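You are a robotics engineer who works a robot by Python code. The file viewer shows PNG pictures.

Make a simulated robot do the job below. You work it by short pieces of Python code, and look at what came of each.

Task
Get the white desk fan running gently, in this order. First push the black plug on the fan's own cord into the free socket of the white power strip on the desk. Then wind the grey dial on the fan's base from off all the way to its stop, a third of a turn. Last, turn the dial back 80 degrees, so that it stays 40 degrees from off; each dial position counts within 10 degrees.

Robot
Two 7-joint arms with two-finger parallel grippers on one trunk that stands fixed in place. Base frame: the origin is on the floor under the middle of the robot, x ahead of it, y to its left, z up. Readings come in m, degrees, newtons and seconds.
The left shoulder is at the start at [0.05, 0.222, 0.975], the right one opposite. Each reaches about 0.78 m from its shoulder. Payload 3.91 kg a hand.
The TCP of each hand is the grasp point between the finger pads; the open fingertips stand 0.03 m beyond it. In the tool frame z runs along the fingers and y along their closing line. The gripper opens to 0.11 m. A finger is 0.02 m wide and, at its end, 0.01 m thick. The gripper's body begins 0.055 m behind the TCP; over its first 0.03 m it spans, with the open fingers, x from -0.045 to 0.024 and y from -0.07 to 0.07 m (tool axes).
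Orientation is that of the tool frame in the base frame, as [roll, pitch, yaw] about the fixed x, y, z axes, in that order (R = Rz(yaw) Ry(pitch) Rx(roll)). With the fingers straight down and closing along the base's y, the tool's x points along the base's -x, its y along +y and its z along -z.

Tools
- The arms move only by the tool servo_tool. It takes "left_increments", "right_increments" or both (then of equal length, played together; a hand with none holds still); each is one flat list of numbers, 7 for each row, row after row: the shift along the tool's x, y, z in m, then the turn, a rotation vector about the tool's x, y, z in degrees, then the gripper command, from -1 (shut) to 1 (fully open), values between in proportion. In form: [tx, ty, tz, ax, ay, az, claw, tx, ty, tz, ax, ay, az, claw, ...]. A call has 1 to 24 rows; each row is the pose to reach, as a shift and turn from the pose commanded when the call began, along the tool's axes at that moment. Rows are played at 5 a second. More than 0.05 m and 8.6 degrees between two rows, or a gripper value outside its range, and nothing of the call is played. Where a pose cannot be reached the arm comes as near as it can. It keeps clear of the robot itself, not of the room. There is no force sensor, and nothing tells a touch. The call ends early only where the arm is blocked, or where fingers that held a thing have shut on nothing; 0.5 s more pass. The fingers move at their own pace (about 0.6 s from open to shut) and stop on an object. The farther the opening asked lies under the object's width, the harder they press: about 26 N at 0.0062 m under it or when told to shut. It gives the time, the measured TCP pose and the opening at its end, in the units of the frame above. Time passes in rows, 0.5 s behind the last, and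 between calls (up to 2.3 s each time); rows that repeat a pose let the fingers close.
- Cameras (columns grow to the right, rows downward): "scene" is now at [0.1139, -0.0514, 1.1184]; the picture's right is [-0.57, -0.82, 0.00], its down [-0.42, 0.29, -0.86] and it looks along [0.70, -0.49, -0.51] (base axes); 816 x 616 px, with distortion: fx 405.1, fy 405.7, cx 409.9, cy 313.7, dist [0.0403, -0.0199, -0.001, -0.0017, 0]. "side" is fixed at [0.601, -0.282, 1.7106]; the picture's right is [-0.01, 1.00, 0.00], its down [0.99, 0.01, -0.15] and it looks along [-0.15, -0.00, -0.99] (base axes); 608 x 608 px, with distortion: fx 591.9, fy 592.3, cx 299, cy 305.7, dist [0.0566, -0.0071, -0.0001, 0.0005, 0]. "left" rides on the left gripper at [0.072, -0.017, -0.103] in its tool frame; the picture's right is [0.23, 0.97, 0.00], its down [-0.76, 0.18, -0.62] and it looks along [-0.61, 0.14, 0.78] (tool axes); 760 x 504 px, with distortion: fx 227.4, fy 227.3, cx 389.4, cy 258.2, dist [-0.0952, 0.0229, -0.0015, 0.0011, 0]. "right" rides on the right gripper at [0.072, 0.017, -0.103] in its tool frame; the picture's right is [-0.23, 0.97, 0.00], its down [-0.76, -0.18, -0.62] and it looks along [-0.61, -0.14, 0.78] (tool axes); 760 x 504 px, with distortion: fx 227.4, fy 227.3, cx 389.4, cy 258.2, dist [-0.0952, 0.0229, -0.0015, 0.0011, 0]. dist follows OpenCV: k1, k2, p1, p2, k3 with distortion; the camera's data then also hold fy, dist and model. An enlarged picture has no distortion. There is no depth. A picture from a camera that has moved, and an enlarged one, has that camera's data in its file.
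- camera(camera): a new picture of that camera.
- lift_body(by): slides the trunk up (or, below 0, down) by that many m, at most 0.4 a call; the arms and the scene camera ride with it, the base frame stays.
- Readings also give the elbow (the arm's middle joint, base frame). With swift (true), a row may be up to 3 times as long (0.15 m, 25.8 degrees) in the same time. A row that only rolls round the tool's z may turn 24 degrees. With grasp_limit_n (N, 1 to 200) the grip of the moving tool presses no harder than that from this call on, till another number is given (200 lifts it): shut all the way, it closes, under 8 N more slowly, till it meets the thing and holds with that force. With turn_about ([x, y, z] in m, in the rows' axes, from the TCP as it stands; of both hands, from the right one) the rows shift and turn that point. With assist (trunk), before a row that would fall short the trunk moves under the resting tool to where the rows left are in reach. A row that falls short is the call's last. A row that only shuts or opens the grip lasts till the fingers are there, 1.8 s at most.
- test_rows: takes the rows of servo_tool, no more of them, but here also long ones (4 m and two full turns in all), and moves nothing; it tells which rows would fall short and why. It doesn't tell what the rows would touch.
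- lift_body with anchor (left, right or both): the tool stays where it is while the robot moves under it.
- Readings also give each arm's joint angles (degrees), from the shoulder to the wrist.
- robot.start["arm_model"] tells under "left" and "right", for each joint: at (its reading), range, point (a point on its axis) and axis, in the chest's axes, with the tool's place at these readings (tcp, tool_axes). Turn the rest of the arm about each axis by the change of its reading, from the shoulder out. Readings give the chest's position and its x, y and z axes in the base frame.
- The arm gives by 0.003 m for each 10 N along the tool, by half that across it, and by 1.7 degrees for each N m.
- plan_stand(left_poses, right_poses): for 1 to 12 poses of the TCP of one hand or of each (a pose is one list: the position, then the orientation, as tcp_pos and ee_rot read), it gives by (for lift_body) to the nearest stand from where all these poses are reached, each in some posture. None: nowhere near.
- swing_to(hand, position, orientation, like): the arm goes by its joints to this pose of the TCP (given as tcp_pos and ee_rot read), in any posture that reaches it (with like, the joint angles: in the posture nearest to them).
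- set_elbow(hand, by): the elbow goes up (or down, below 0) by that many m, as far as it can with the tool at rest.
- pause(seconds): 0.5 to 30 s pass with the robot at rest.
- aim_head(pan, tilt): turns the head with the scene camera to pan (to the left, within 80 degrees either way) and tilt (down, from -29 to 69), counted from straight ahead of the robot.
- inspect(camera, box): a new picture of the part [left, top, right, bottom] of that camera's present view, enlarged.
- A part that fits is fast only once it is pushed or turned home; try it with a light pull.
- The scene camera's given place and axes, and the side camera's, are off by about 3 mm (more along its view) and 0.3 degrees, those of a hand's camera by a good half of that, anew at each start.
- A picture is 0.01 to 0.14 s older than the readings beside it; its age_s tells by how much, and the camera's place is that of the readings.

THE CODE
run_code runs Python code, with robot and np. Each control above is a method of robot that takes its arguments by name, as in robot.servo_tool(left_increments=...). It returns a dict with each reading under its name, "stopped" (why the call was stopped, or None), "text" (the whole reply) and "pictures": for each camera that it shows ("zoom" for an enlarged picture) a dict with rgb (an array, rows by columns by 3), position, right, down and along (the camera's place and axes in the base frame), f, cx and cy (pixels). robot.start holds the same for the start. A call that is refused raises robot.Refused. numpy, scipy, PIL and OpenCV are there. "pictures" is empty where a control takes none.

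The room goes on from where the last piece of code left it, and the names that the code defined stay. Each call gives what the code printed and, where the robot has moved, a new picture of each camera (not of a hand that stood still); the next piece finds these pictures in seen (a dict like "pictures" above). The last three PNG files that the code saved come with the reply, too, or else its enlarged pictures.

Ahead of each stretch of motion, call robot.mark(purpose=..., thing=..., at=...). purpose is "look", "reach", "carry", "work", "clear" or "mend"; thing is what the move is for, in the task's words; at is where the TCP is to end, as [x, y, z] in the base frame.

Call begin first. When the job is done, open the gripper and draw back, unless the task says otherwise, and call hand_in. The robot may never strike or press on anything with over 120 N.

Request:
begin()

```text
The code runs in /workdir/runs/start0.
time: 0.0
left_tcp_pos: [0.3382, -0.0378, 1.1261]
left_ee_rot: [-180.0, 0.0, -180.0]
left_finger_gap: 0.1101
left_joint angles: [133.3, 0.8, -79.5, 64.3, -52.0, 115.2, -103.5]
left_elbow: [0.2633, 0.2058, 1.1808]
right_tcp_pos: [0.2835, -0.3611, 1.1125]
right_ee_rot: [180.0, -0.1, -180.0]
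right_finger_gap: 0.11
right_joint angles: [6.9, 128.2, 28.6, 94.8, -44.0, 115.2, -156.5]
right_elbow: [0.0451, -0.452, 1.1656]
trunk travel left (down, up): [-0.217, 0.266]
chest position: [-0.0001, 0.0001, 0.9751]
chest axes: [[1.0, 0.0, 0.0], [0.0, 1.0, 0.0], [0.0, 0.0, 1.0]]
head pan, tilt: [-34.8, 30.9]
at 0 s; pictures: scene, right, left, side
```

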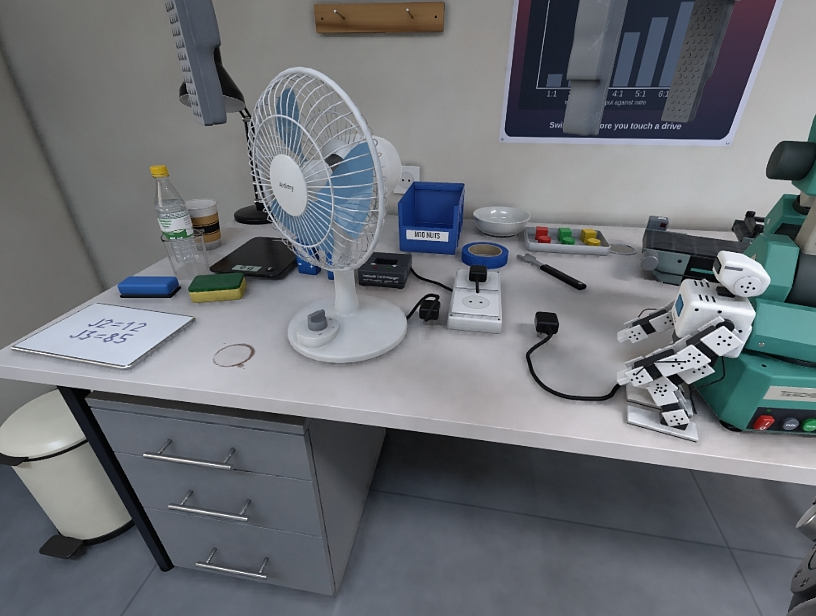

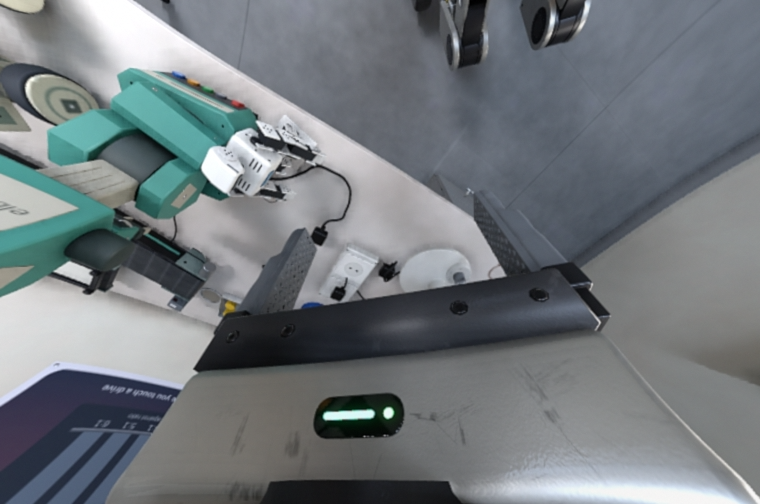

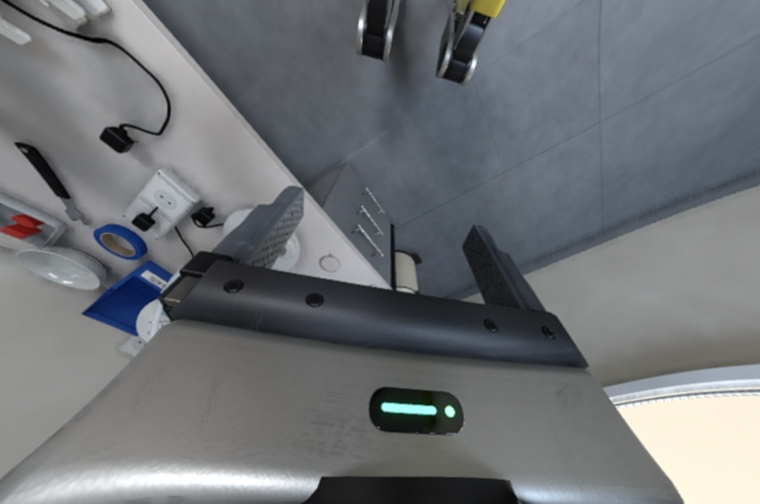

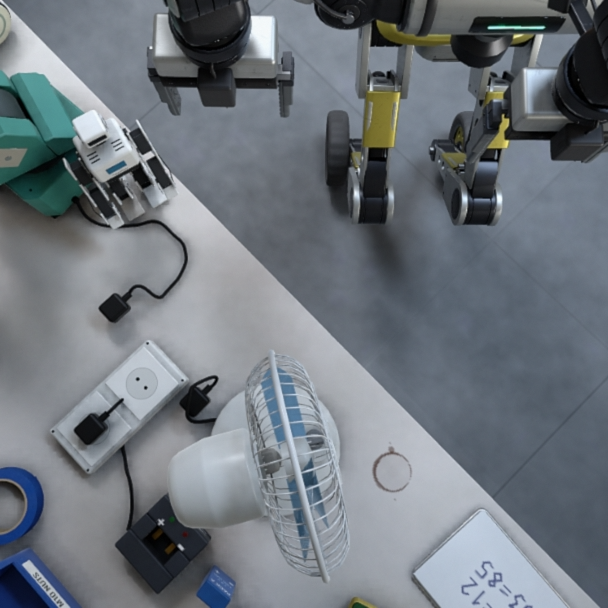

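```python
from PIL import Image
import json
print(robot.start.keys())
print(robot.start['arm_model'])
for k,v in robot.start['pictures'].items():
    print(k,{a:b for a,b in v.items() if a!='rgb'})
Z={}
def zoom(cam,box,name):
    r=robot.inspect(camera=cam,box=box)
    p=r['pictures']['zoom']
    Z[name]=p
    Image.fromarray(p['rgb']).save(name+'.png')
    print(name,p['rgb'].shape,{a:b for a,b in p.items() if a!='rgb'})
    return p
zoom('scene',[390,250,530,355],'s_plug')
zoom('side',[110,330,240,460],'t_plug')
zoom('scene',[275,285,375,360],'s_dial')
```

```text
dict_keys(['stopped', 'text', 'time', 'left_tcp_pos', 'left_ee_rot', 'left_finger_gap', 'left_joint angles', 'left_elbow', 'right_tcp_pos', 'right_ee_rot', 'right_finger_gap', 'right_joint angles', 'right_elbow', 'trunk travel left (down, up)', 'chest position', 'chest axes', 'head pan, tilt', 'pictures', 'arm_model'])
{'left': {'at': [133.32, 0.79, -79.48, 64.29, -52.01, 115.16, -103.5], 'range': [[-66.0, 170.0], [-23.0, 147.0], [-147.0, 147.0], [2.0, 144.0], [-164.0, 164.0], [-115.0, 115.0], [-172.0, 172.0]], 'point': [[0.05, 0.1578, 0.0], [0.05, 0.2222, 0.0], [0.1149, 0.2235, 0.0613], [0.2642, 0.2067, 0.207], [0.2978, 0.1344, 0.2574], [0.3392, -0.0379, 0.3407], [0.3392, -0.038, 0.2857]], 'axis': [[0.0, -1.0, 0.0], [-0.6861, 0.0, 0.7275], [-0.7274, -0.0138, -0.6861], [0.6764, -0.1825, -0.7135], [-0.2116, 0.8798, -0.4256], [0.9723, 0.2336, -0.0006], [0.0005, 0.0007, 1.0]], 'slides': [False, False, False, False, False, False, False], 'tcp': [0.3391, -0.0381, 0.1507], 'tool_axes': [[-1.0, -0.0001, 0.0005], [-0.0001, 1.0, -0.0007], [-0.0005, -0.0007, -1.0]]}, 'right': {'at': [6.89, 128.15, 28.57, 94.83, -43.98, 115.16, -156.54], 'range': [[-66.0, 170.0], [-23.0, 147.0], [-147.0, 147.0], [2.0, 144.0], [-164.0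, 164.0], [-115.0, 115.0], [-172.0, 172.0]], 'point': [[0.05, -0.1578, 0.0], [0.05, -0.2222, 0.0], [0.0434, -0.2924, 0.0548], [0.0445, -0.4503, 0.1921], [0.1209, -0.4323, 0.2443], [0.2835, -0.3617, 0.3276], [0.2835, -0.3617, 0.2726]], 'axis': [[0.0, -1.0, 0.0], [-0.9928, 0.0, -0.1199], [-0.0741, -0.7863, 0.6133], [-0.5576, 0.5426, 0.6283], [0.8301, 0.3606, 0.4253], [-0.3984, 0.9172, -0.0003], [0.0002, -0.0002, -1.0]], 'slides': [False, False, False, False, False, False, False], 'tcp': [0.2835, -0.3617, 0.1376], 'tool_axes': [[-1.0, -0.0003, -0.0002], [-0.0003, 1.0, -0.0002], [0.0002, -0.0002, -1.0]]}}
scene {'position': array([ 0.1139, -0.0514,  1.1184]), 'right': array([-0.5709, -0.821 ,  0.    ]), 'down': array([-0.4222,  0.2936, -0.8576]), 'along': array([ 0.7042, -0.4896, -0.5142]), 'f': 405.1, 'cx': 409.9, 'cy': 313.7, 'fy': 405.7, 'dist': array([ 0.0403, -0.0199, -0.001 , -0.0017,  0.    ]), 'model': 'radial', 'age_s': 0.025}
right {'position': array([ 0.2108, -0.3425,  1.2163]), 'right': array([ 2.264e-01,  9.740e-01, -1.000e-04]), 'down': array([ 0.7615, -0.1769,  0.6235]), 'along': array([ 0.6072, -0.1413, -0.7818]), 'f': 227.4, 'cx': 389.4, 'cy': 258.2, 'fy': 227.3, 'dist': array([-0.0952,  0.0229, -0.0015,  0.0011,  0.    ]), 'model': 'radial', 'age_s': 0.047}
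left {'position': array([ 0.2679, -0.0554,  1.2291]), 'right': array([-0.2272,  0.9738, -0.001 ]), 'down': array([0.7613, 0.1782, 0.6234]), 'along': array([ 0.6073,  0.1409, -0.7819]), 'f': 227.4, 'cx': 389.4, 'cy': 258.2, 'fy': 227.3, 'dist': array([-0.0952,  0.0229, -0.0015,  0.0011,  0.    ]), 'model': 'radial', 'age_s': 0.025}
side {'position': array([ 0.601 , -0.282 ,  1.7106]), 'right': array([-0.01,  1.  ,  0.  ]), 'down': array([ 0.989 ,  0.0098, -0.1476]), 'along': array([-0.1476, -0.0015, -0.9891]), 'f': 591.9, 'cx': 299.0, 'cy': 305.7, 'fy': 592.3, 'dist': array([ 0.0566, -0.0071, -0.0001,  0.0005,  0.    ]), 'model': 'radial', 'age_s': 0.131}
s_plug (612, 816, 3) {'position': array([ 0.1139, -0.0514,  1.1184]), 'right': array([-0.5709, -0.821 ,  0.    ]), 'down': array([-0.4222,  0.2936, -0.8576]), 'along': array([ 0.7042, -0.4896, -0.5142]), 'f': 2365.0, 'cx': 116.2, 'cy': 370.8, 'age_s': 0.025}
t_plug (608, 608, 3) {'position': array([ 0.601 , -0.282 ,  1.7106]), 'right': array([-0.01,  1.  ,  0.  ]), 'down': array([ 0.989 ,  0.0098, -0.1476]), 'along': array([-0.1476, -0.0015, -0.9891]), 'f': 2781.2, 'cx': 883.6, 'cy': -113.8, 'age_s': 0.131}
s_dial (612, 816, 3) {'position': array([ 0.1139, -0.0514,  1.1184]), 'right': array([-0.5709, -0.821 ,  0.    ]), 'down': array([-0.4222,  0.2936, -0.8576]), 'along': array([ 0.7042, -0.4896, -0.5142]), 'f': 3314.3, 'cx': 1099.0, 'cy': 234.0, 'age_s': 0.025}
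at 0 s; pictures: s_plug.png, t_plug.png, s_dial.png
```

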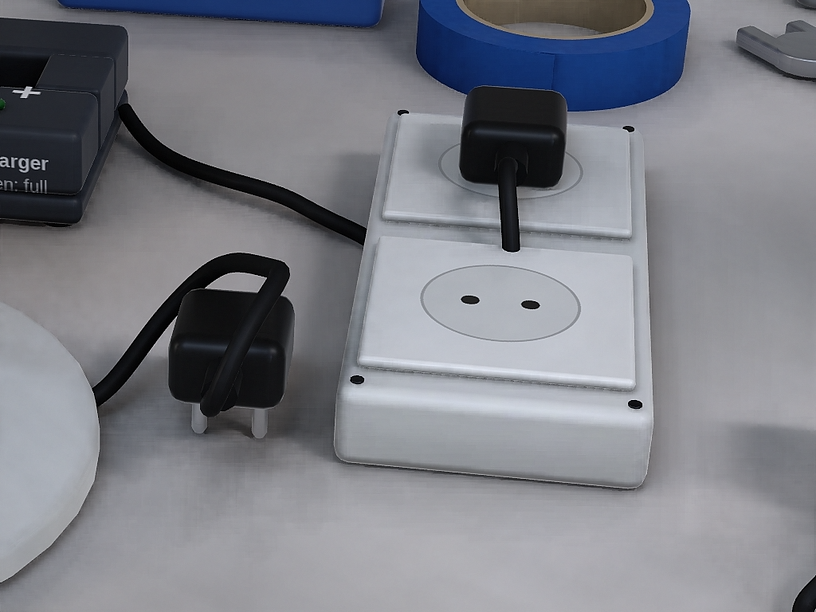

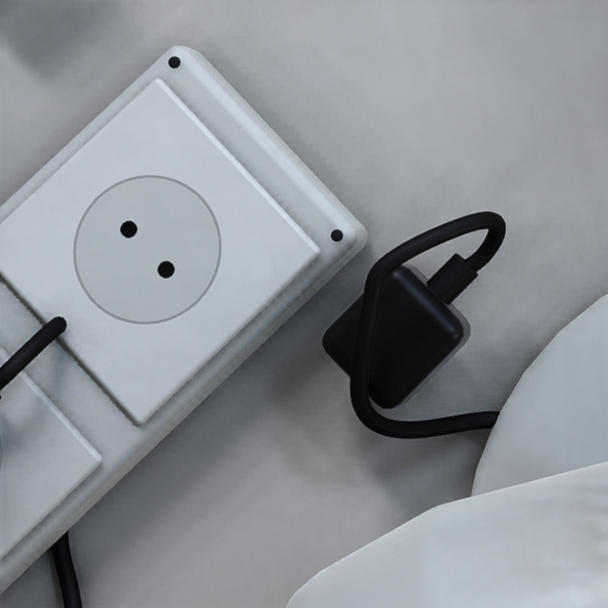

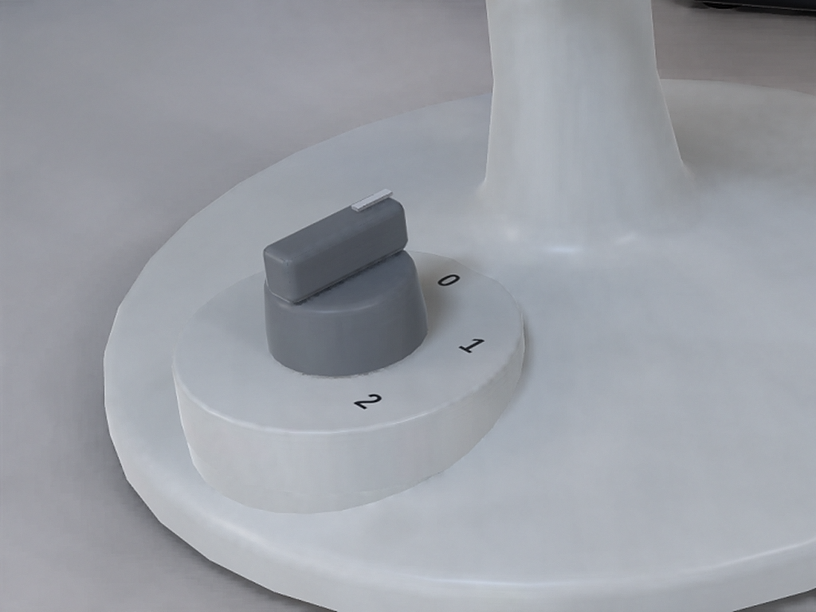

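```python
zoom('scene',[400,280,468,331],'s_plug2')
zoom('side',[160,355,240,435],'t_plug2')
zoom('side',[220,380,360,520],'t_dial')
```

```text
s_plug2 (612, 816, 3) {'position': array([ 0.1139, -0.0514,  1.1184]), 'right': array([-0.5709, -0.821 ,  0.    ]), 'down': array([-0.4222,  0.2936, -0.8576]), 'along': array([ 0.7042, -0.4896, -0.5142]), 'f': 4858.9, 'cx': 118.8, 'cy': 404.0, 'age_s': 0.025}
t_plug2 (608, 608, 3) {'position': array([ 0.601 , -0.282 ,  1.7106]), 'right': array([-0.01,  1.  ,  0.  ]), 'down': array([ 0.989 ,  0.0098, -0.1476]), 'along': array([-0.1476, -0.0015, -0.9891]), 'f': 4514.8, 'cx': 1056.6, 'cy': -374.7, 'age_s': 0.131}
t_dial (608, 608, 3) {'position': array([ 0.601 , -0.282 ,  1.7106]), 'right': array([-0.01,  1.  ,  0.  ]), 'down': array([ 0.989 ,  0.0098, -0.1476]), 'along': array([-0.1476, -0.0015, -0.9891]), 'f': 2575.0, 'cx': 343.2, 'cy': -319.9, 'age_s': 0.131}
at 0 s; pictures: s_plug2.png, t_plug2.png, t_dial.png
```

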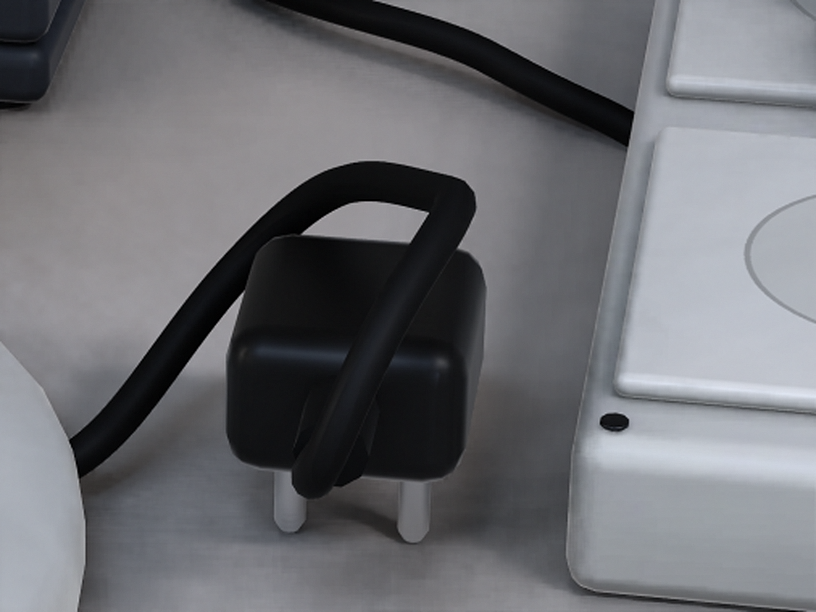

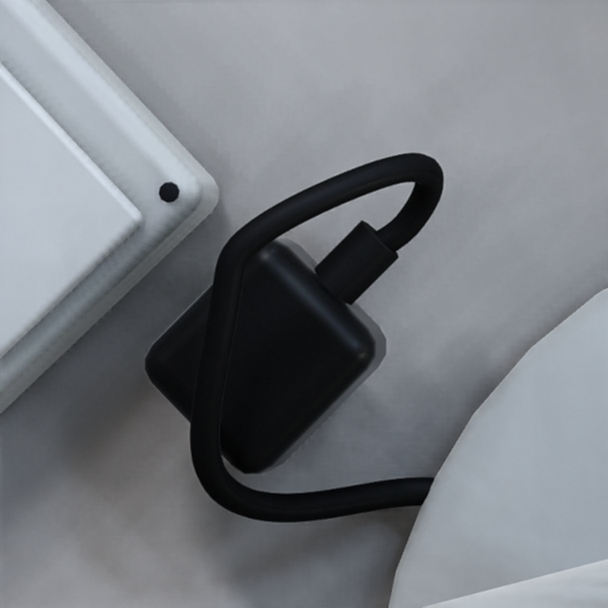

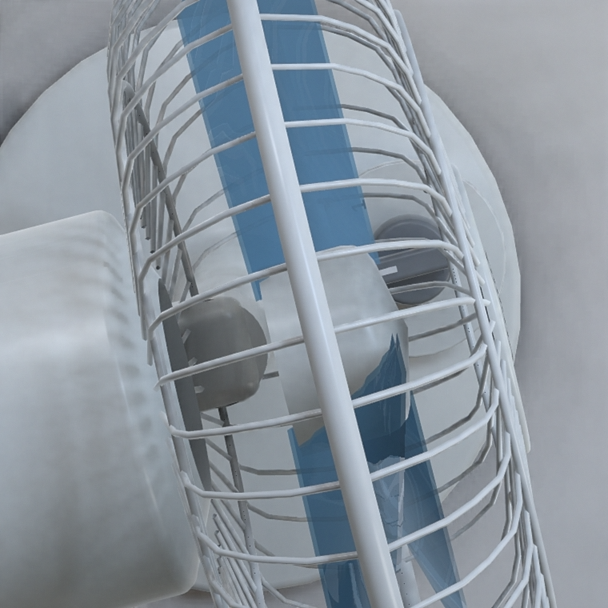

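```python
zoom('left',[120,155,260,248],'l_plug')
zoom('right',[315,230,415,296],'r_plug')
zoom('right',[390,230,490,296],'r_dial')
```

```text
l_plug (505, 760, 3) {'position': array([ 0.2679, -0.0554,  1.2291]), 'right': array([-0.2272,  0.9738, -0.001 ]), 'down': array([0.7613, 0.1782, 0.6234]), 'along': array([ 0.6073,  0.1409, -0.7819]), 'f': 1039.8, 'cx': 1371.3, 'cy': 536.4, 'age_s': 0.025}
r_plug (505, 760, 3) {'position': array([ 0.2108, -0.3425,  1.2163]), 'right': array([ 2.264e-01,  9.740e-01, -1.000e-04]), 'down': array([ 0.7615, -0.1769,  0.6235]), 'along': array([ 0.6072, -0.1413, -0.7818]), 'f': 1707.7, 'cx': 566.8, 'cy': 214.6, 'age_s': 0.047}
r_dial (505, 760, 3) {'position': array([ 0.2108, -0.3425,  1.2163]), 'right': array([ 2.264e-01,  9.740e-01, -1.000e-04]), 'down': array([ 0.7615, -0.1769,  0.6235]), 'along': array([ 0.6072, -0.1413, -0.7818]), 'f': 1693.8, 'cx': -4.6, 'cy': 214.9, 'age_s': 0.047}
at 0 s; pictures: l_plug.png, r_plug.png, r_dial.png
```

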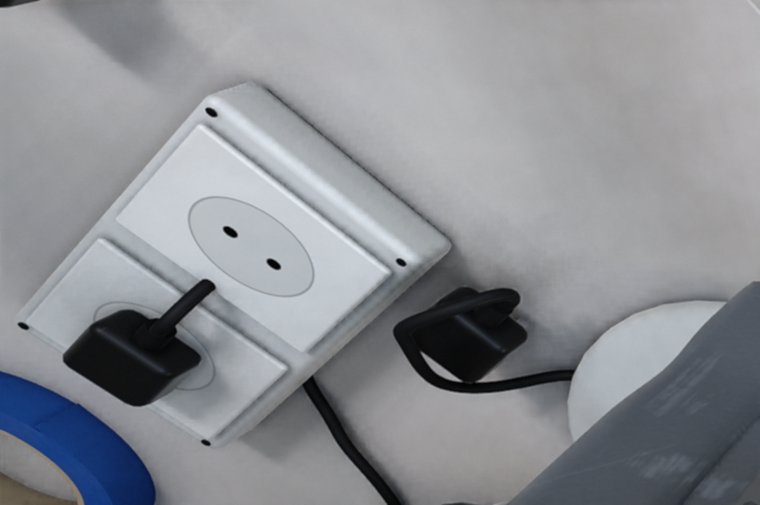

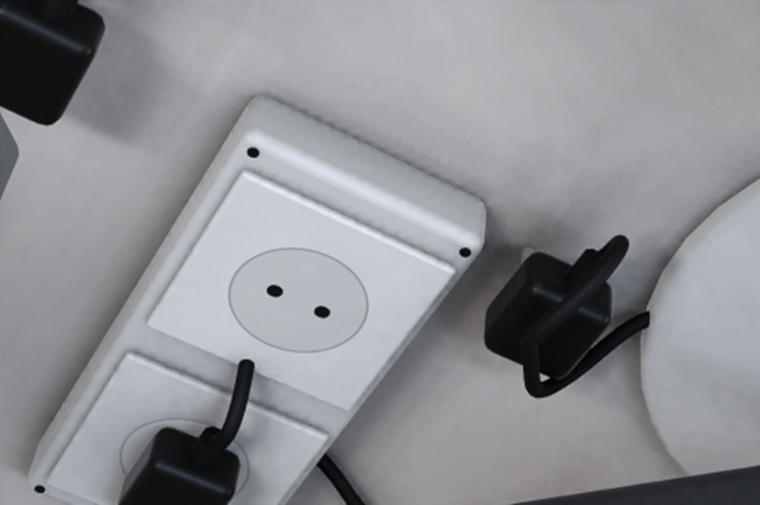

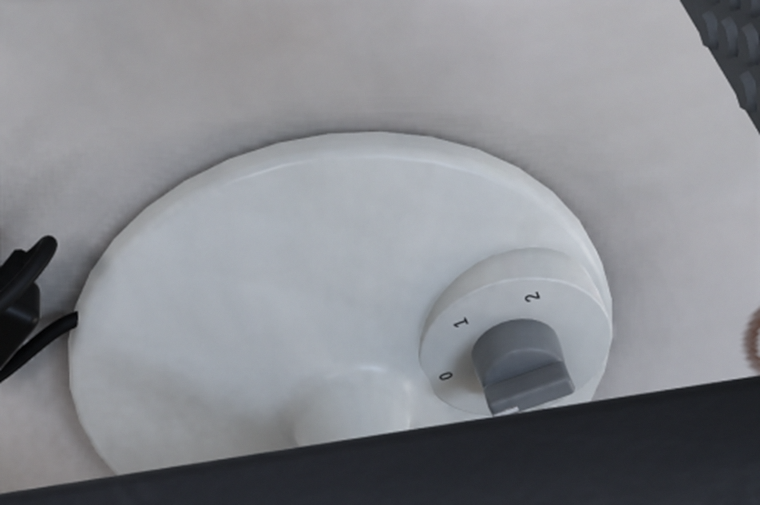

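```python
import cv2
from scipy.spatial.transform import Rotation as Rot
np.set_printoptions(precision=4,suppress=True,linewidth=160)
for k,v in robot.start['pictures'].items(): Z[k+'0']=v
def camR(p):
    M=np.array([p['right'],p['down'],p['along']]).T
    u,s,vt=np.linalg.svd(M); return u@vt
def ray(p,uv):
    if isinstance(p,str): p=Z[p]
    if 'dist' in p and p['dist'] is not None:
        K=np.array([[p['f'],0,p['cx']],[0,p.get('fy',p['f']),p['cy']],[0,0,1]])
        xy=cv2.undistortPointsIter(np.array([[uv]],float),K,np.array(p['dist']),None,None,(3,100,1e-10))[0,0]
    else:
        xy=[(uv[0]-p['cx'])/p['f'],(uv[1]-p['cy'])/p['f']]
    d=camR(p)@np.array([xy[0],xy[1],1]); return np.array(p['position'],float),d/np.linalg.norm(d)
def proj(p,X):
    if isinstance(p,str): p=Z[p]
    X=np.atleast_2d(X); c=(X-p['position'])@camR(p)
    K=np.array([[p['f'],0,p['cx']],[0,p.get('fy',p['f']),p['cy']],[0,0,1]])
    d=np.array(p['dist']) if 'dist' in p and p['dist'] is not None else np.zeros(5)
    return cv2.projectPoints(c.astype(float),np.zeros(3),np.zeros(3),K,d)[0][:,0]
def tri(obs,name=''):
    A=np.zeros((3,3));b=np.zeros(3);rs=[]
    for k,uv in obs.items():
        o,d=ray(k,uv);M=np.eye(3)-np.outer(d,d);A+=M;b+=M@o;rs.append((o,M))
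    X=np.linalg.solve(A,b)
    print(name,X,'res mm',[round(1000*np.linalg.norm(M@(X-o)),1) for o,M in rs]);return X
def onz(p,uv,z):
    o,d=ray(p,uv);return o+d*(z-o[2])/d[2]
OBS={
'h1':dict(s_plug=(470,299.5),t_plug=(166,269.5),l_plug=(273.5,264),r_plug=(322,312)),
'h2':dict(s_plug=(530.5,304.5),t_plug=(128.5,229),l_plug=(230,232),r_plug=(274.5,291)),
'sc1':dict(s_plug=(357,380),t_plug=(336.5,235.5),l_plug=(401,262),r_plug=(465,252)),
'sc2':dict(s_plug=(635,404.5),t_plug=(174,62),l_plug=(211,112),r_plug=(253,152.5)),
'sc3':dict(s_plug=(403,112),l_plug=(205,442)),
'sc4':dict(s_plug=(628.5,128.5),l_plug=(23,326),r_plug=(39.5,489)),
'n0':dict(s_dial=(448.5,280.5),r_dial=(446,376)),
'n1':dict(s_dial=(472,346),r_dial=(461,322)),
'n2':dict(s_dial=(369,402),r_dial=(532.5,297)),
'mark_in':dict(s_dial=(355,208),r_dial=(518,408.5),t_dial=(397,270)),
'cordroot':dict(s_plug=(95,397),t_plug=(497,420),l_plug=(573,376),r_plug=(649,319)),
}
P={k:tri(v,k) for k,v in OBS.items()}
```

```text
h1 [ 0.5944 -0.5254  0.7505] res mm [np.float64(3.8), np.float64(2.6), np.float64(2.5), np.float64(2.5)]
h2 [ 0.5808 -0.539   0.7505] res mm [np.float64(3.7), np.float64(2.7), np.float64(2.5), np.float64(2.4)]
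sc1 [ 0.582  -0.4684  0.7461] res mm [np.float64(3.8), np.float64(2.6), np.float64(2.6), np.float64(2.6)]
sc2 [ 0.523  -0.5273  0.7462] res mm [np.float64(3.5), np.float64(2.5), np.float64(2.4), np.float64(2.5)]
sc3 [ 0.7336 -0.62    0.7369] res mm [np.float64(3.0), np.float64(3.0)]
sc4 [ 0.6663 -0.6693  0.7442] res mm [np.float64(3.1), np.float64(3.3), np.float64(1.7)]
n0 [ 0.6853 -0.2785  0.7499] res mm [np.float64(2.4), np.float64(2.4)]
n1 [ 0.6586 -0.2713  0.7501] res mm [np.float64(2.3), np.float64(2.3)]
n2 [ 0.6517 -0.2453  0.7502] res mm [np.float64(2.5), np.float64(2.5)]
mark_in [ 0.674  -0.2592  0.7811] res mm [np.float64(3.1), np.float64(3.6), np.float64(3.5)]
cordroot [ 0.6444 -0.4135  0.7285] res mm [np.float64(4.3), np.float64(2.6), np.float64(3.3), np.float64(2.8)]
at 0 s; pictures: none, as the robot has not moved
```

```python
zoom('scene',[130,55,550,370],'s_fan')
zoom('side',[140,340,390,590],'t_fan')
zoom('scene',[230,165,430,315],'s_fan2')
```

```text
s_fan (612, 816, 3) {'position': array([ 0.1139, -0.0514,  1.1184]), 'right': array([-0.5709, -0.821 ,  0.    ]), 'down': array([-0.4222,  0.2936, -0.8576]), 'along': array([ 0.7042, -0.4896, -0.5142]), 'f': 797.2, 'cx': 541.0, 'cy': 500.9, 'age_s': 0.025}
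t_fan (608, 608, 3) {'position': array([ 0.601 , -0.282 ,  1.7106]), 'right': array([-0.01,  1.  ,  0.  ]), 'down': array([ 0.989 ,  0.0098, -0.1476]), 'along': array([-0.1476, -0.0015, -0.9891]), 'f': 1443.8, 'cx': 386.2, 'cy': -80.0, 'age_s': 0.131}
s_fan2 (612, 816, 3) {'position': array([ 0.1139, -0.0514,  1.1184]), 'right': array([-0.5709, -0.821 ,  0.    ]), 'down': array([-0.4222,  0.2936, -0.8576]), 'along': array([ 0.7042, -0.4896, -0.5142]), 'f': 1664.4, 'cx': 732.8, 'cy': 606.2, 'age_s': 0.025}
at 0 s; pictures: s_fan.png, t_fan.png, s_fan2.png
```

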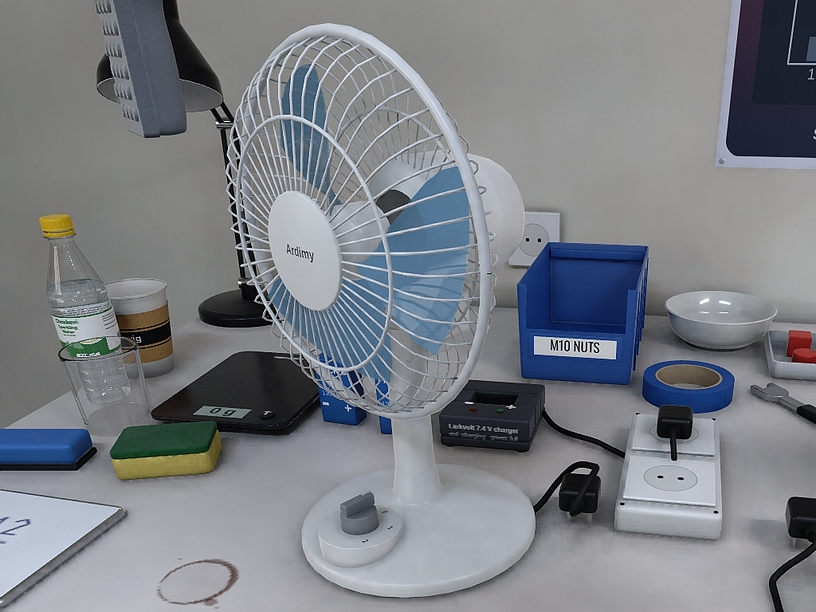

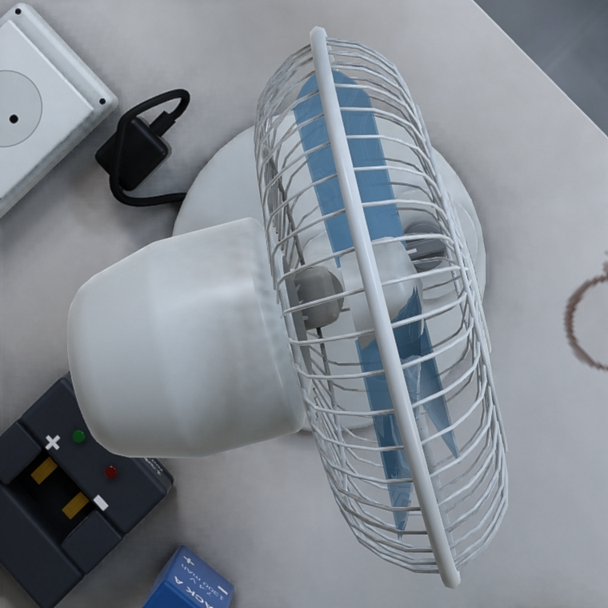

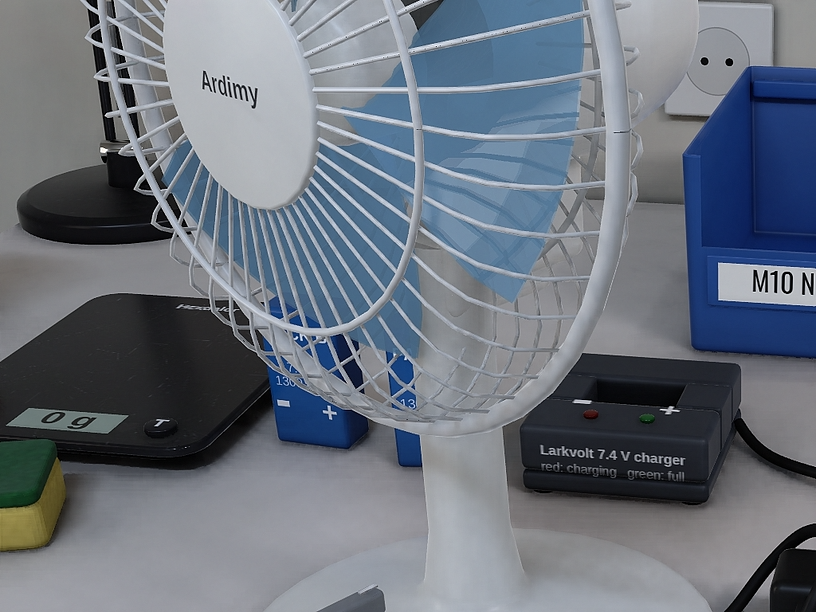

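```python
from scipy.optimize import least_squares
import copy
Zraw=copy.deepcopy(Z)
def grp(k):
    return {'s':'s','t':'t','l':'l','r':'r'}[k[0]] if not k.startswith('side') else 't'
G=['s','t','l','r']
def corr(p,x):
    q=dict(p);R=camR(p)
    q['position']=p['position']+R@x[:3]
    R2=R@Rot.from_rotvec(x[3:6]).as_matrix()
    q['right'],q['down'],q['along']=R2.T
    return q
sig={'s':(0.003,0.3),'t':(0.003,0.3),'l':(0.002,0.2),'r':(0.002,0.2)}
names=list(OBS)
def res(x):
    r=[]
    for i,g in enumerate(G):
        r+=list(x[6*i:6*i+3]/(sig[g][0]*np.array([.7,.7,1.2])))+list(x[6*i+3:6*i+6]/np.radians(sig[g][1]*.7))
    for j,n in enumerate(names):
        X=x[24+3*j:27+3*j]
        for k,uv in OBS[n].items():
            i=G.index(grp(k));q=corr(Zraw[k],x[6*i:6*i+6])
            s=0.7 if n not in('cordroot','mark_in') else 4
            r+=list((proj(q,X)[0]-uv)/s)
    return np.array(r)
x0=np.r_[np.zeros(24),np.concatenate([P[n] for n in names])]
s=least_squares(res,x0,x_scale=1e-3)
C={g:s.x[6*i:6*i+6] for i,g in enumerate(G)}
for g in G: print(g,C[g][:3]*1000,np.degrees(C[g][3:]))
print(np.round(s.fun[24:],1))
cov=np.linalg.inv(s.jac.T@s.jac)
for j,n in enumerate(names): print(n,s.x[24+3*j:27+3*j],np.sqrt(np.diag(cov))[24+3*j:27+3*j]*1000)
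for k in Zraw: Z[k]=corr(Zraw[k],C[grp(k)])
P={n:s.x[24+3*j:27+3*j] for j,n in enumerate(names)}
def circ(c,n,r,N=720):
    n=n/np.linalg.norm(n);a=np.cross(n,[0.3,0.1,1] if abs(n[2])<.9 else [1,0,0]);a/=np.linalg.norm(a);b=np.cross(n,a)
    t=np.linspace(0,2*np.pi,N);return c+r*(np.outer(np.cos(t),a)+np.outer(np.sin(t),b))
def dpoly(pl,uv):
    a=pl[:-1];b=pl[1:];d=b-a;t=np.clip(((uv-a)*d).sum(1)/(d*d).sum(1),0,1);return np.linalg.norm(a+t[:,None]*d-uv,axis=1).min()
def nrm(az,el): return np.array([np.cos(el)*np.cos(az),np.cos(el)*np.sin(az),np.sin(el)])
rim={'s_fan':[(330,29),(400,64),(445,125),(475,195),(487,275),(481,335),(460,385),(420,412),(290,48),(255,88)],'t_fan':[(319,32),(340,150),(373,300),(412,450),(452,583)]}
def rr(x):
    pts=circ(x[:3],nrm(x[3],x[4]),x[5]);return [dpoly(proj(k,pts),np.array(uv)) for k in rim for uv in rim[k]]
f=least_squares(rr,[0.68,-0.285,0.97,np.radians(104),0,0.14]);print('rim',f.x,np.degrees(f.x[3:5]),np.round(f.fun,1))
RIM=f.x
for nm,pts2 in dict(ring=[(277,117),(350,175),(391,290),(375,355),(345,371),(290,335),(250,265),(239,190),(250,135)],hub=[(296,191),(342,265),(315,313),(268,235)]).items():
    n=nrm(*RIM[3:5])
    g=least_squares(lambda x:[dpoly(proj('s_fan',circ(RIM[:3]+n*x[0],n,x[1])),np.array(uv)) for uv in pts2],[0.045,0.09 if nm=='ring' else .045]);print(nm,g.x,np.round(g.fun,1))
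```

```text
s [ 0.1522 -2.2582  2.0631] [0.213  0.0789 0.2173]
t [ 0.6741  0.2623 -0.0473] [-0.0393  0.0978 -0.084 ]
l [ 0.7688 -0.0252  0.4029] [0.0502 0.0753 0.0361]
r [-0.6842 -0.7167  0.4503] [ 0.0256 -0.0791 -0.0891]
[ 0.   0.  -0.1 -0.  -0.   0.1  0.1 -0.  -0.2 -0.  -0.   0.2 -0.3 -0.4  0.1 -0.1  0.4  0.   0.1 -0.2  0.4  0.4 -0.1  0.2 -0.3 -0.1 -0.   0.  -0.2  0.1 -0.1
 -0.4  0.5 -0.3  0.5  0.1 -0.3  0.4 -0.3 -0.3  0.1  0.4 -0.1 -0.1 -0.1 -0.1  0.2  0.2  0.3  0.4 -0.2 -0.2 -0.3 -0.4 -0.  -0.  -0.1 -0.   0.1 -0.  -0.1 -0.1
 -0.  -0.2  0.3 -0.1 -0.3  0.2]
h1 [ 0.5939 -0.5245  0.7521] [2.4465 2.2927 3.2568]
h2 [ 0.5804 -0.538   0.7521] [2.396  2.3578 3.268 ]
sc1 [ 0.5816 -0.4676  0.7478] [2.3703 2.0299 3.2164]
sc2 [ 0.5227 -0.5263  0.7479] [2.1546 2.3018 3.268 ]
sc3 [ 0.721  -0.607   0.7488] [3.8619 3.5844 3.9398]
sc4 [ 0.6634 -0.6671  0.7475] [3.3029 3.5478 3.8254]
n0 [ 0.6788 -0.2798  0.757 ] [2.9446 1.4921 3.1801]
n1 [ 0.6528 -0.2726  0.757 ] [2.7771 1.4584 3.1323]
n2 [ 0.6459 -0.247   0.757 ] [2.7561 1.4203 3.1258]
mark_in [ 0.6732 -0.2597  0.7841] [2.9471 1.5607 3.1286]
cordroot [ 0.6439 -0.413   0.7301] [2.9033 2.0642 3.661 ]
rim [ 0.6782 -0.2807  0.986   1.8319  0.0047  0.1319] [104.9615   0.2672] [1.  0.2 0.7 1.1 0.8 0.2 0.4 1.8 4.  2.9 0.8 1.1 0.9 0.1 0.6]
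ring [0.0387 0.0838] [1.2 6.2 1.4 2.4 1.1 3.6 1.2 1.5 2.4]
hub [0.0429 0.0411] [1.  0.7 0.7 0. ]
at 0 s; pictures: none, as the robot has not moved
```

```python
def zoomc(cam,box,name,gam=None):
    p=zoom(cam,box,name);Zraw[name]=p;Z[name]=corr(p,C[grp(name)])
    if gam: Image.fromarray((255*(p['rgb']/255.)**gam).astype(np.uint8)).save(name+'.png')
zoomc('left',[172,192,244,240],'l_plug2',.5)
zoomc('right',[362,253,416,289],'r_plug2',.5)
zoomc('scene',[500,295,590,362],'s_other',.5)
```

```text
l_plug2 (505, 760, 3) {'position': array([ 0.2679, -0.0554,  1.2291]), 'right': array([-0.2272,  0.9738, -0.001 ]), 'down': array([0.7613, 0.1782, 0.6234]), 'along': array([ 0.6073,  0.1409, -0.7819]), 'f': 2016.1, 'cx': 2102.6, 'cy': 653.2, 'age_s': 0.025}
r_plug2 (505, 760, 3) {'position': array([ 0.2108, -0.3425,  1.2163]), 'right': array([ 0.2264,  0.974 , -0.0001]), 'down': array([ 0.7615, -0.1769,  0.6235]), 'along': array([ 0.6072, -0.1413, -0.7818]), 'f': 2439.6, 'cx': 384.4, 'cy': 114.2, 'age_s': 0.047}
s_other (612, 816, 3) {'position': array([ 0.1139, -0.0514,  1.1184]), 'right': array([-0.5709, -0.821 ,  0.    ]), 'down': array([-0.4222,  0.2936, -0.8576]), 'along': array([ 0.7042, -0.4896, -0.5142]), 'f': 3704.5, 'cx': -823.5, 'cy': 170.7, 'age_s': 0.025}
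at 0 s; pictures: l_plug2.png, r_plug2.png, s_other.png
```

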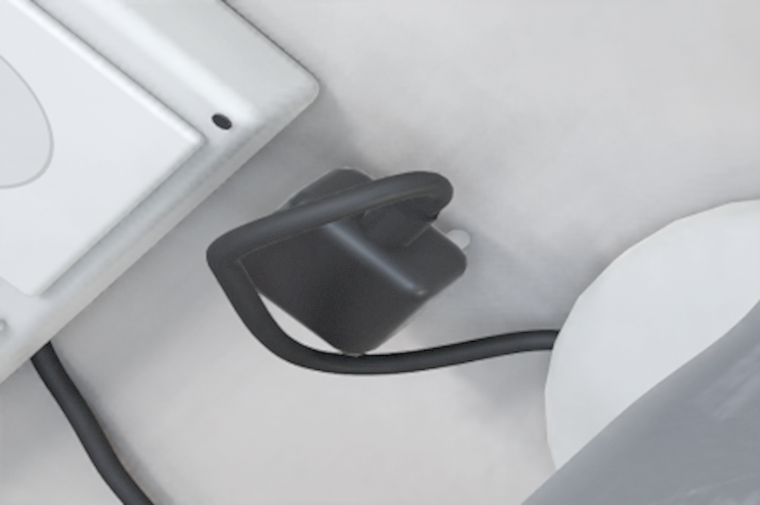

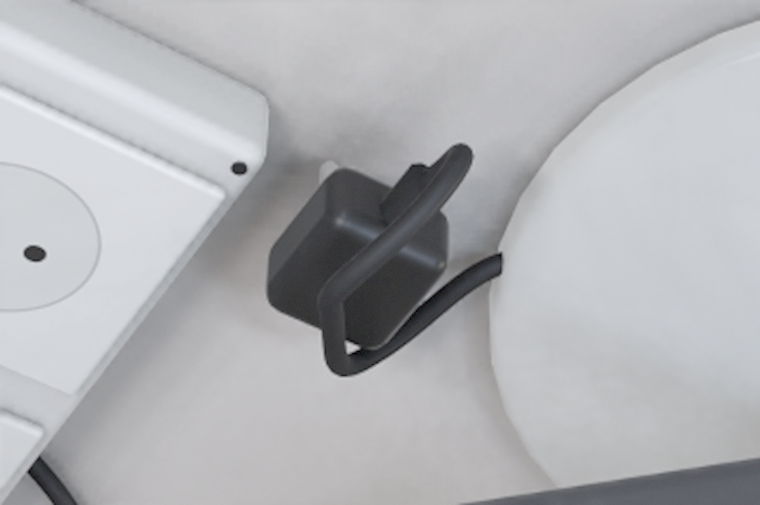

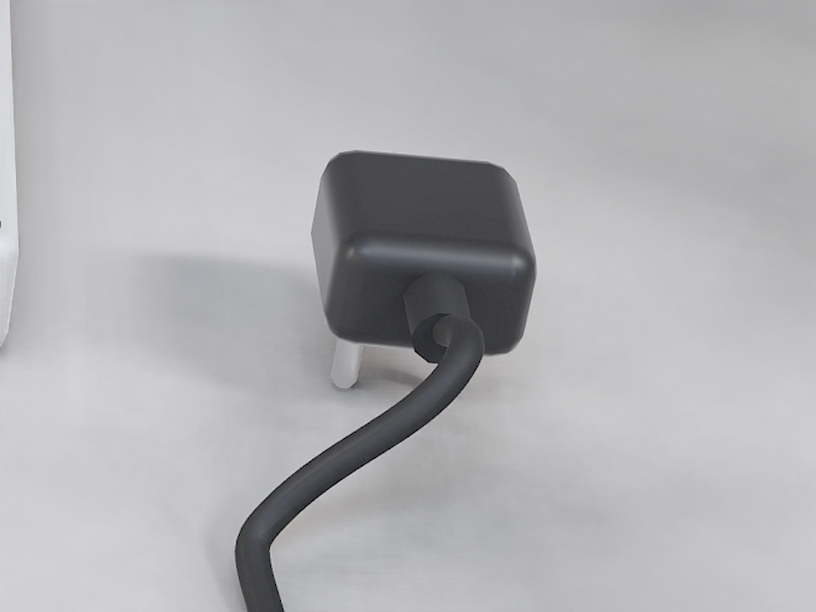

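```python
from scipy.spatial import ConvexHull
def fib(n):
    i=np.arange(n)+.5;ph=np.arccos(1-2*i/n);th=np.pi*(1+5**.5)*i
    return np.c_[np.cos(th)*np.sin(ph),np.sin(th)*np.sin(ph),np.cos(ph)]
SP=fib(300)
SG=np.array([[a,b,c] for a in(-1,1) for b in(-1,1) for c in(-1,1)])
def rbox(h,r): return ((SG*(h-r))[:,None,:]+r*SP[None]).reshape(-1,3)
def sil(k,X):
    u=proj(k,X);return ConvexHull(u),u
def sd(H,pts): return (np.array(pts)@H.equations[:,:2].T+H.equations[:,2]).max(1)
SIL={'s_plug2':[(275,237),(340,239),(405,243),(468,252),(484,272),(486,305),(478,370),(466,440),(458,470),(440,480),(380,477),(270,470),(240,462),(228,440),(226,400),(227,350),(240,295),(255,255)],
't_plug2':[(145,365),(152,345),(180,316),(208,288),(275,242),(300,260),(372,340),(375,355),(362,375),(320,413),(280,455),(250,473),(228,463),(185,417),(155,385)],
'l_plug2':[(345,168),(315,181),(290,201),(365,175),(450,240),(466,258),(460,276),(420,306),(385,340),(355,355),(325,340),(265,295)],
'r_plug2':[(343,168),(385,184),(325,180),(295,215),(271,250),(267,290),(277,310),(315,325),(375,349),(395,333),(430,290),(447,260),(447,222)]}
def plugR(x): return Rot.from_euler('xyz',x[3:6]).as_matrix()
def rp(x):
    X=x[:3]+rbox(x[6:9],x[9])@plugR(x).T
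    return np.concatenate([sd(sil(k,X)[0],SIL[k]) for k in SIL])
for t0 in (0,-.5):
    f=least_squares(rp,[0.61,-0.445,0.745,0,t0,np.radians(135),.02,.018,.012,.004],x_scale=[1e-3]*3+[.03]*3+[1e-3]*4,diff_step=None)
    print(f.x[:3],np.degrees(f.x[3:6]),f.x[6:]*1000,f.fun.std())
PL=f.x
pa=tri(dict(s_plug2=(290,517),l_plug2=(460,239)),'pinA');pb=tri(dict(s_plug2=(413.5,527),r_plug2=(328.5,169)),'pinB')
for p in(pa,pb): print((p-PL[:3])@plugR(PL)*1000)
def overlay(k,groups,name,gam=.55):
    im=(255*(Z[k]['rgb']/255.)**gam).astype(np.uint8).copy()
    for X,col in groups:
        H,u=sil(k,X);cv2.polylines(im,[np.round(u[H.vertices]*16).astype(np.int32)],True,col,1,cv2.LINE_AA,4)
    if name: Image.fromarray(im).save(name)
    return im
X=PL[:3]+rbox(PL[6:9],PL[9])@plugR(PL).T
overlay('s_plug2',[(X,(255,0,0))],'o1.png');overlay('t_plug2',[(X,(255,0,0))],'o2.png');
```

```text
[ 0.6158 -0.4458  0.7503] [  1.7024  -0.7588 135.0984] [18.508  17.54   11.8698  4.5781] 2.1941100925342094
[ 0.6158 -0.4458  0.7503] [  1.7251  -0.0207 135.143 ] [18.5947 17.5553 11.698   4.5808] 2.190183582269084
pinA [ 0.6217 -0.4378  0.7215] res mm [np.float64(0.1), np.float64(0.1)]
pinB [ 0.6082 -0.4516  0.7217] res mm [np.float64(0.1), np.float64(0.1)]
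[  1.4904 -10.6594 -28.4658]
[  1.348    8.6235 -28.9187]
at 0 s; pictures: o1.png, o2.png
```

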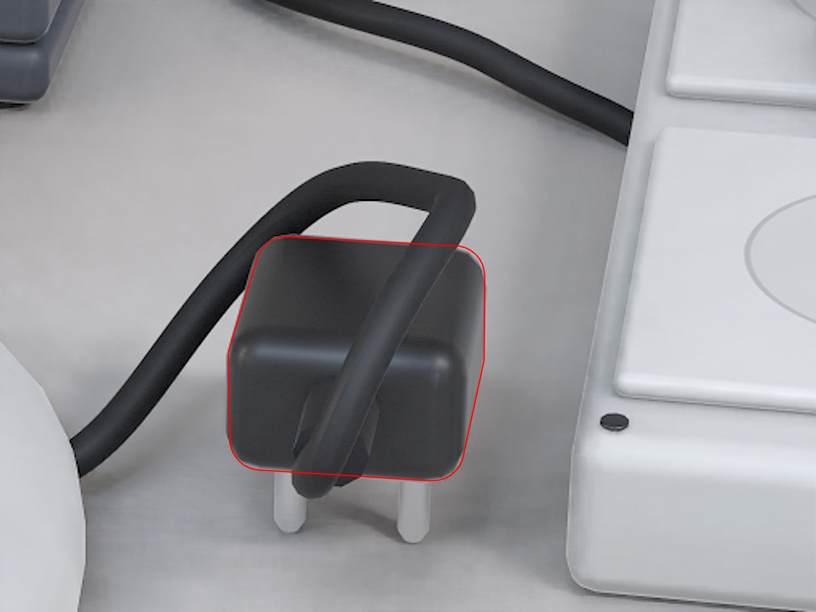

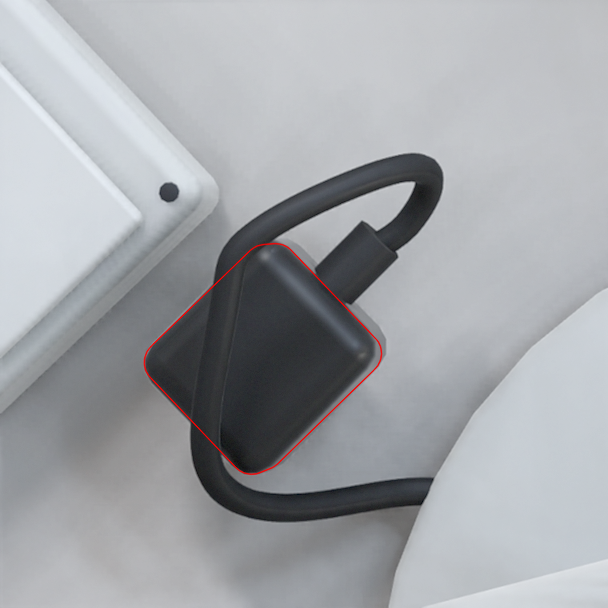

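```python
SIL['t_plug2']=[(145,365),(152,345),(180,316),(208,288),(283,239),(300,248),(381,331),(386,350),(380,365),(330,414),(285,458),(250,473),(228,463),(185,417),(155,385)]
f=least_squares(rp,PL,x_scale=[1e-3]*3+[.03]*3+[1e-3]*4);PL=f.x
print(f.x[:3],np.degrees(f.x[3:6]),f.x[6:]*1000,f.fun.std())
for p in(pa,pb): print((p-PL[:3])@plugR(PL)*1000)
# cord
CO={'s_plug2':[(335,455),(313,478),(335,420),(365,360),(400,300),(435,245),(455,200),(420,187),(370,181),(325,197),(270,240),(215,300),(165,360),(120,420),(80,456)],
't_plug2':[(380,243),(410,220),(428,182),(410,167),(360,180),(300,207),(250,238),(230,265),(220,330),(208,400),(205,450),(225,492),(280,507),(350,500),(430,491)],
'l_plug2':[(420,210),(438,192),(415,185),(350,202),(280,225),(225,252),(245,300),(280,343),(340,362),(420,358),(490,346),(556,340)],
'r_plug2':[(425,180),(458,158),(452,180),(410,226),(365,265),(331,298),(335,345),(343,364),(380,350),(430,308),(470,278),(500,264)]}
from scipy.interpolate import CubicSpline
tp=np.array(CO['t_plug2'])[[0,2,3,5,7,9,11,12,13,14]]
zs=[.75,.758,.77,.78,.78,.775,.76,.75,.74,.73]
c0=np.array([onz('t_plug2',u,z) for u,z in zip(tp,zs)])
def cordpts(x): return CubicSpline(np.arange(10),x.reshape(-1,3))(np.linspace(0,9,120))
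def rc(x):
    X=cordpts(x);r=[]
    for k in CO:
        u=proj(k,X);r+=[dpoly(u,np.array(p)) for p in CO[k]];r+=list(u[0]-CO[k][0])+list(u[-1]-CO[k][-1])
    return np.r_[r,(x-c0.ravel())*300]
f=least_squares(rc,c0.ravel(),x_scale=1e-3);CORD=cordpts(f.x);print(f.fun.std())
Rp=Rot.from_euler('z',135,degrees=True).as_matrix()
print('cord in plug frame mm');print(np.round((CORD[::5]-PL[:3])@Rp*1000));print('len',np.linalg.norm(np.diff(CORD,axis=0),axis=1).sum())
for n in ['h1','h2','sc1','sc2','sc3','sc4','cordroot']: print(n,(P[n]-PL[:3])@Rp*1000)
for uv in [(218,205),(100,318),(10,405)]: print('strip edge',(onz('t_plug2',uv,.722)-PL[:3])@Rp*1000)
for uv in [(607,289),(530,345),(475,410),(432,480),(400,560)]: print('fan base edge',(onz('t_plug2',uv,.73)-PL[:3])@Rp*1000)
print('other cord dive',(tri(dict(s_plug=(511,248),t_plug=(59,325),l_plug=(208,286),r_plug=(247,366)))-PL[:3])@Rp*1000)
```

```text
[ 0.6153 -0.4453  0.7508] [  0.7247  -2.3819 135.7808] [19.3325 17.7441 11.9499  5.235 ] 1.3738491846088754
[ -0.596  -10.1072 -29.0906]
[ -0.5185   9.1811 -29.2099]
1.479584740217634
cord in plug frame mm
[[ 33.   0.   2.]
 [ 35.  -1.   0.]
 [ 41.  -1.   2.]
 [ 47.  -0.   8.]
 [ 51.   2.  15.]
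 [ 51.   4.  22.]
 [ 45.   8.  29.]
 [ 34.  12.  33.]
 [ 24.  15.  36.]
 [ 17.  16.  36.]
 [ 13.  15.  35.]
 [  7.  12.  33.]
 [  0.   7.  30.]
 [ -7.   2.  26.]
 [-14.  -3.  22.]
 [-20.  -7.  17.]
 [-23. -11.  12.]
 [-24. -16.   6.]
 [-23. -21.   1.]
 [-19. -25.  -4.]
 [-14. -30.  -9.]
 [ -9. -34. -14.]
 [ -4. -37. -18.]
 [  0. -40. -20.]]
len 0.1853524890786701
h1 [-40.8978  71.1912   1.3706]
h2 [-40.8639  90.278    1.3811]
sc1 [ 8.0245 39.6396 -2.9298]
sc2 [  8.2156 122.8468  -2.8818]
sc3 [-189.076    39.6389   -1.9988]
sc4 [-190.863   122.8283   -3.3031]
cordroot [  2.6287 -43.0073 -20.6763]
strip edge [ 10.65    34.0139 -28.7635]
strip edge [-24.0815  34.054  -28.7635]
strip edge [-50.517   33.9567 -28.7635]
fan base edge [ 59.1482 -38.673  -20.7635]
fan base edge [ 39.161  -35.746  -20.7635]
fan base edge [ 21.3111 -37.5044 -20.7635]
fan base edge [  4.649  -41.8125 -20.7635]
fan base edge [-11.6923 -49.2645 -20.7635]
 [ 0.6132 -0.5601  0.7522] res mm [np.float64(0.5), np.float64(0.3), np.float64(0.6), np.float64(0.2)]
other cord dive [-79.7457  82.7012   1.3944]
at 0 s; pictures: none, as the robot has not moved
```

```python
zoomc('side',[130,0,310,180],'t_rgrip',.7)
zoomc('side',[428,0,608,180],'t_lgrip',.7)
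zoomc('scene',[540,0,750,157],'s_rfing',.7)
def fitcirc(obs,x0,fix=None,name=''):
    def r(x):
        pts=circ(x[:3],np.array([0,0,1.]),x[3]);o=[dpoly(proj(k,pts),np.array(uv)) for k in obs for uv in obs[k]]
        if fix: o+=[(x[i]-v)*1e5 for i,v in fix.items()]
        return o
    f=least_squares(r,x0,x_scale=1e-3);print(name,f.x,np.round(f.fun,1));return f.x
PLAT=fitcirc({'s_dial':[(173,368),(205,410),(300,432),(420,416),(500,372),(523,318),(490,270),(440,253),(215,300)],'r_dial':[(421,355),(445,305),(490,281),(545,277),(595,300),(611,340),(440,400)]},[.672,-.254,.757,.035],name='platform')
KB=fitcirc({'s_dial':[(271,350),(290,368),(330,376),(380,370),(415,352),(427,330)],'r_dial':[(473,350),(490,328),(520,319),(548,323),(560,340)]},[.672,-.254,.757,.016],name='knob base')
BASE=fitcirc({'s_fan':[(303,540),(325,580),(400,597),(480,586),(525,555),(535,520)],'t_fan':[(175,228),(200,170),(250,128),(440,155),(478,215),(486,280)],'r_dial':[(72,340),(130,215),(250,148),(380,131),(500,165),(590,245)]},[.688,-.325,.725,.1],name='base')
for k,uv in [('ridge near top',dict(s_dial=(277,251),r_dial=(571,386)))]: tri(uv,k)
print('centre from numerals',P['n0']+P['n2']-P['n1'])
n=nrm(*RIM[3:5]);lat=np.cross(n,[0,0,1])
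for uv in [(487,0),(652,0),(490,100),(660,100),(484,180),(686,170)]:
    o,d=ray('s_dial',uv);t=(BASE[:3]-o)[:2]@d[:2]/(d[:2]@d[:2]);X=o+t*d;print('col',X,np.linalg.norm((X-BASE[:3])[:2]))
for uv in [(264,250),(293,262),(293,303),(266,285),(404,205),(408,245),(340,310),(340,376)]:
    o,d=ray('s_dial',uv);t=(KB[:3]-o)@lat/(d@lat);X=o+t*d;print('ridge plane',uv,X,(X-KB[:3])@n)
```

```text
t_rgrip (608, 608, 3) {'position': array([ 0.601 , -0.282 ,  1.7106]), 'right': array([-0.01,  1.  ,  0.  ]), 'down': array([ 0.989 ,  0.0098, -0.1476]), 'along': array([-0.1476, -0.0015, -0.9891]), 'f': 2012.2, 'cx': 570.8, 'cy': 1027.9, 'age_s': 0.131}
t_lgrip (608, 608, 3) {'position': array([ 0.601 , -0.282 ,  1.7106]), 'right': array([-0.01,  1.  ,  0.  ]), 'down': array([ 0.989 ,  0.0098, -0.1476]), 'along': array([-0.1476, -0.0015, -0.9891]), 'f': 2034.3, 'cx': -435.8, 'cy': 1032.3, 'age_s': 0.131}
s_rfing (612, 816, 3) {'position': array([ 0.1139, -0.0514,  1.1184]), 'right': array([-0.5709, -0.821 ,  0.    ]), 'down': array([-0.4222,  0.2936, -0.8576]), 'along': array([ 0.7042, -0.4896, -0.5142]), 'f': 1598.1, 'cx': -505.7, 'cy': 1214.7, 'age_s': 0.025}
platform [ 0.671  -0.2542  0.7565  0.0351] [1.5 1.8 1.6 1.1 0.1 1.3 2.1 1.  2.9 2.6 2.5 2.4 0.2 2.1 0.2 0.4]
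knob base [ 0.6704 -0.2538  0.7577  0.0158] [0.1 0.3 0.7 0.6 1.  0.6 0.3 0.  1.2 0.5 0.3]
base [ 0.6885 -0.318   0.7213  0.1052] [1.6 1.8 1.1 1.6 0.6 0.4 0.1 2.5 0.3 0.3 2.  2.1 4.6 3.4 1.7 0.1 5.7 0.5]
ridge near top [ 0.667  -0.2405  0.7835] res mm [np.float64(0.2), np.float64(0.2)]
centre from numerals [ 0.672  -0.2542  0.757 ]
col [ 0.6953 -0.3022  0.8092] 0.01712481384104371
col [ 0.6811 -0.333   0.8061] 0.016818916281278087
col [ 0.6959 -0.3007  0.7858] 0.018744583664326575
col [ 0.6811 -0.333   0.7823] 0.0168225439478447
col [ 0.697  -0.2978  0.7668] 0.021840445611820775
col [ 0.679  -0.3369  0.7648] 0.02119132598936247
ridge plane (264, 250) [ 0.666  -0.2375  0.7854] 0.017038110021268784
ridge plane (293, 262) [ 0.6676 -0.2434  0.7798] 0.010832497426639545
ridge plane (293, 303) [ 0.6672 -0.2421  0.7709] 0.012194073509361754
ridge plane (266, 285) [ 0.6658 -0.2367  0.7778] 0.017763229120321085
ridge plane (404, 205) [ 0.6749 -0.2707  0.7803] -0.017337847299223674
ridge plane (408, 245) [ 0.6748 -0.2704  0.7709] -0.017115117671872425
ridge plane (340, 310) [ 0.67   -0.2525  0.7641] 0.0014113936501185095
ridge plane (340, 376) [ 0.6694 -0.2503  0.7493] 0.003572745065908338
at 0 s; pictures: t_rgrip.png, t_lgrip.png, s_rfing.png
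```

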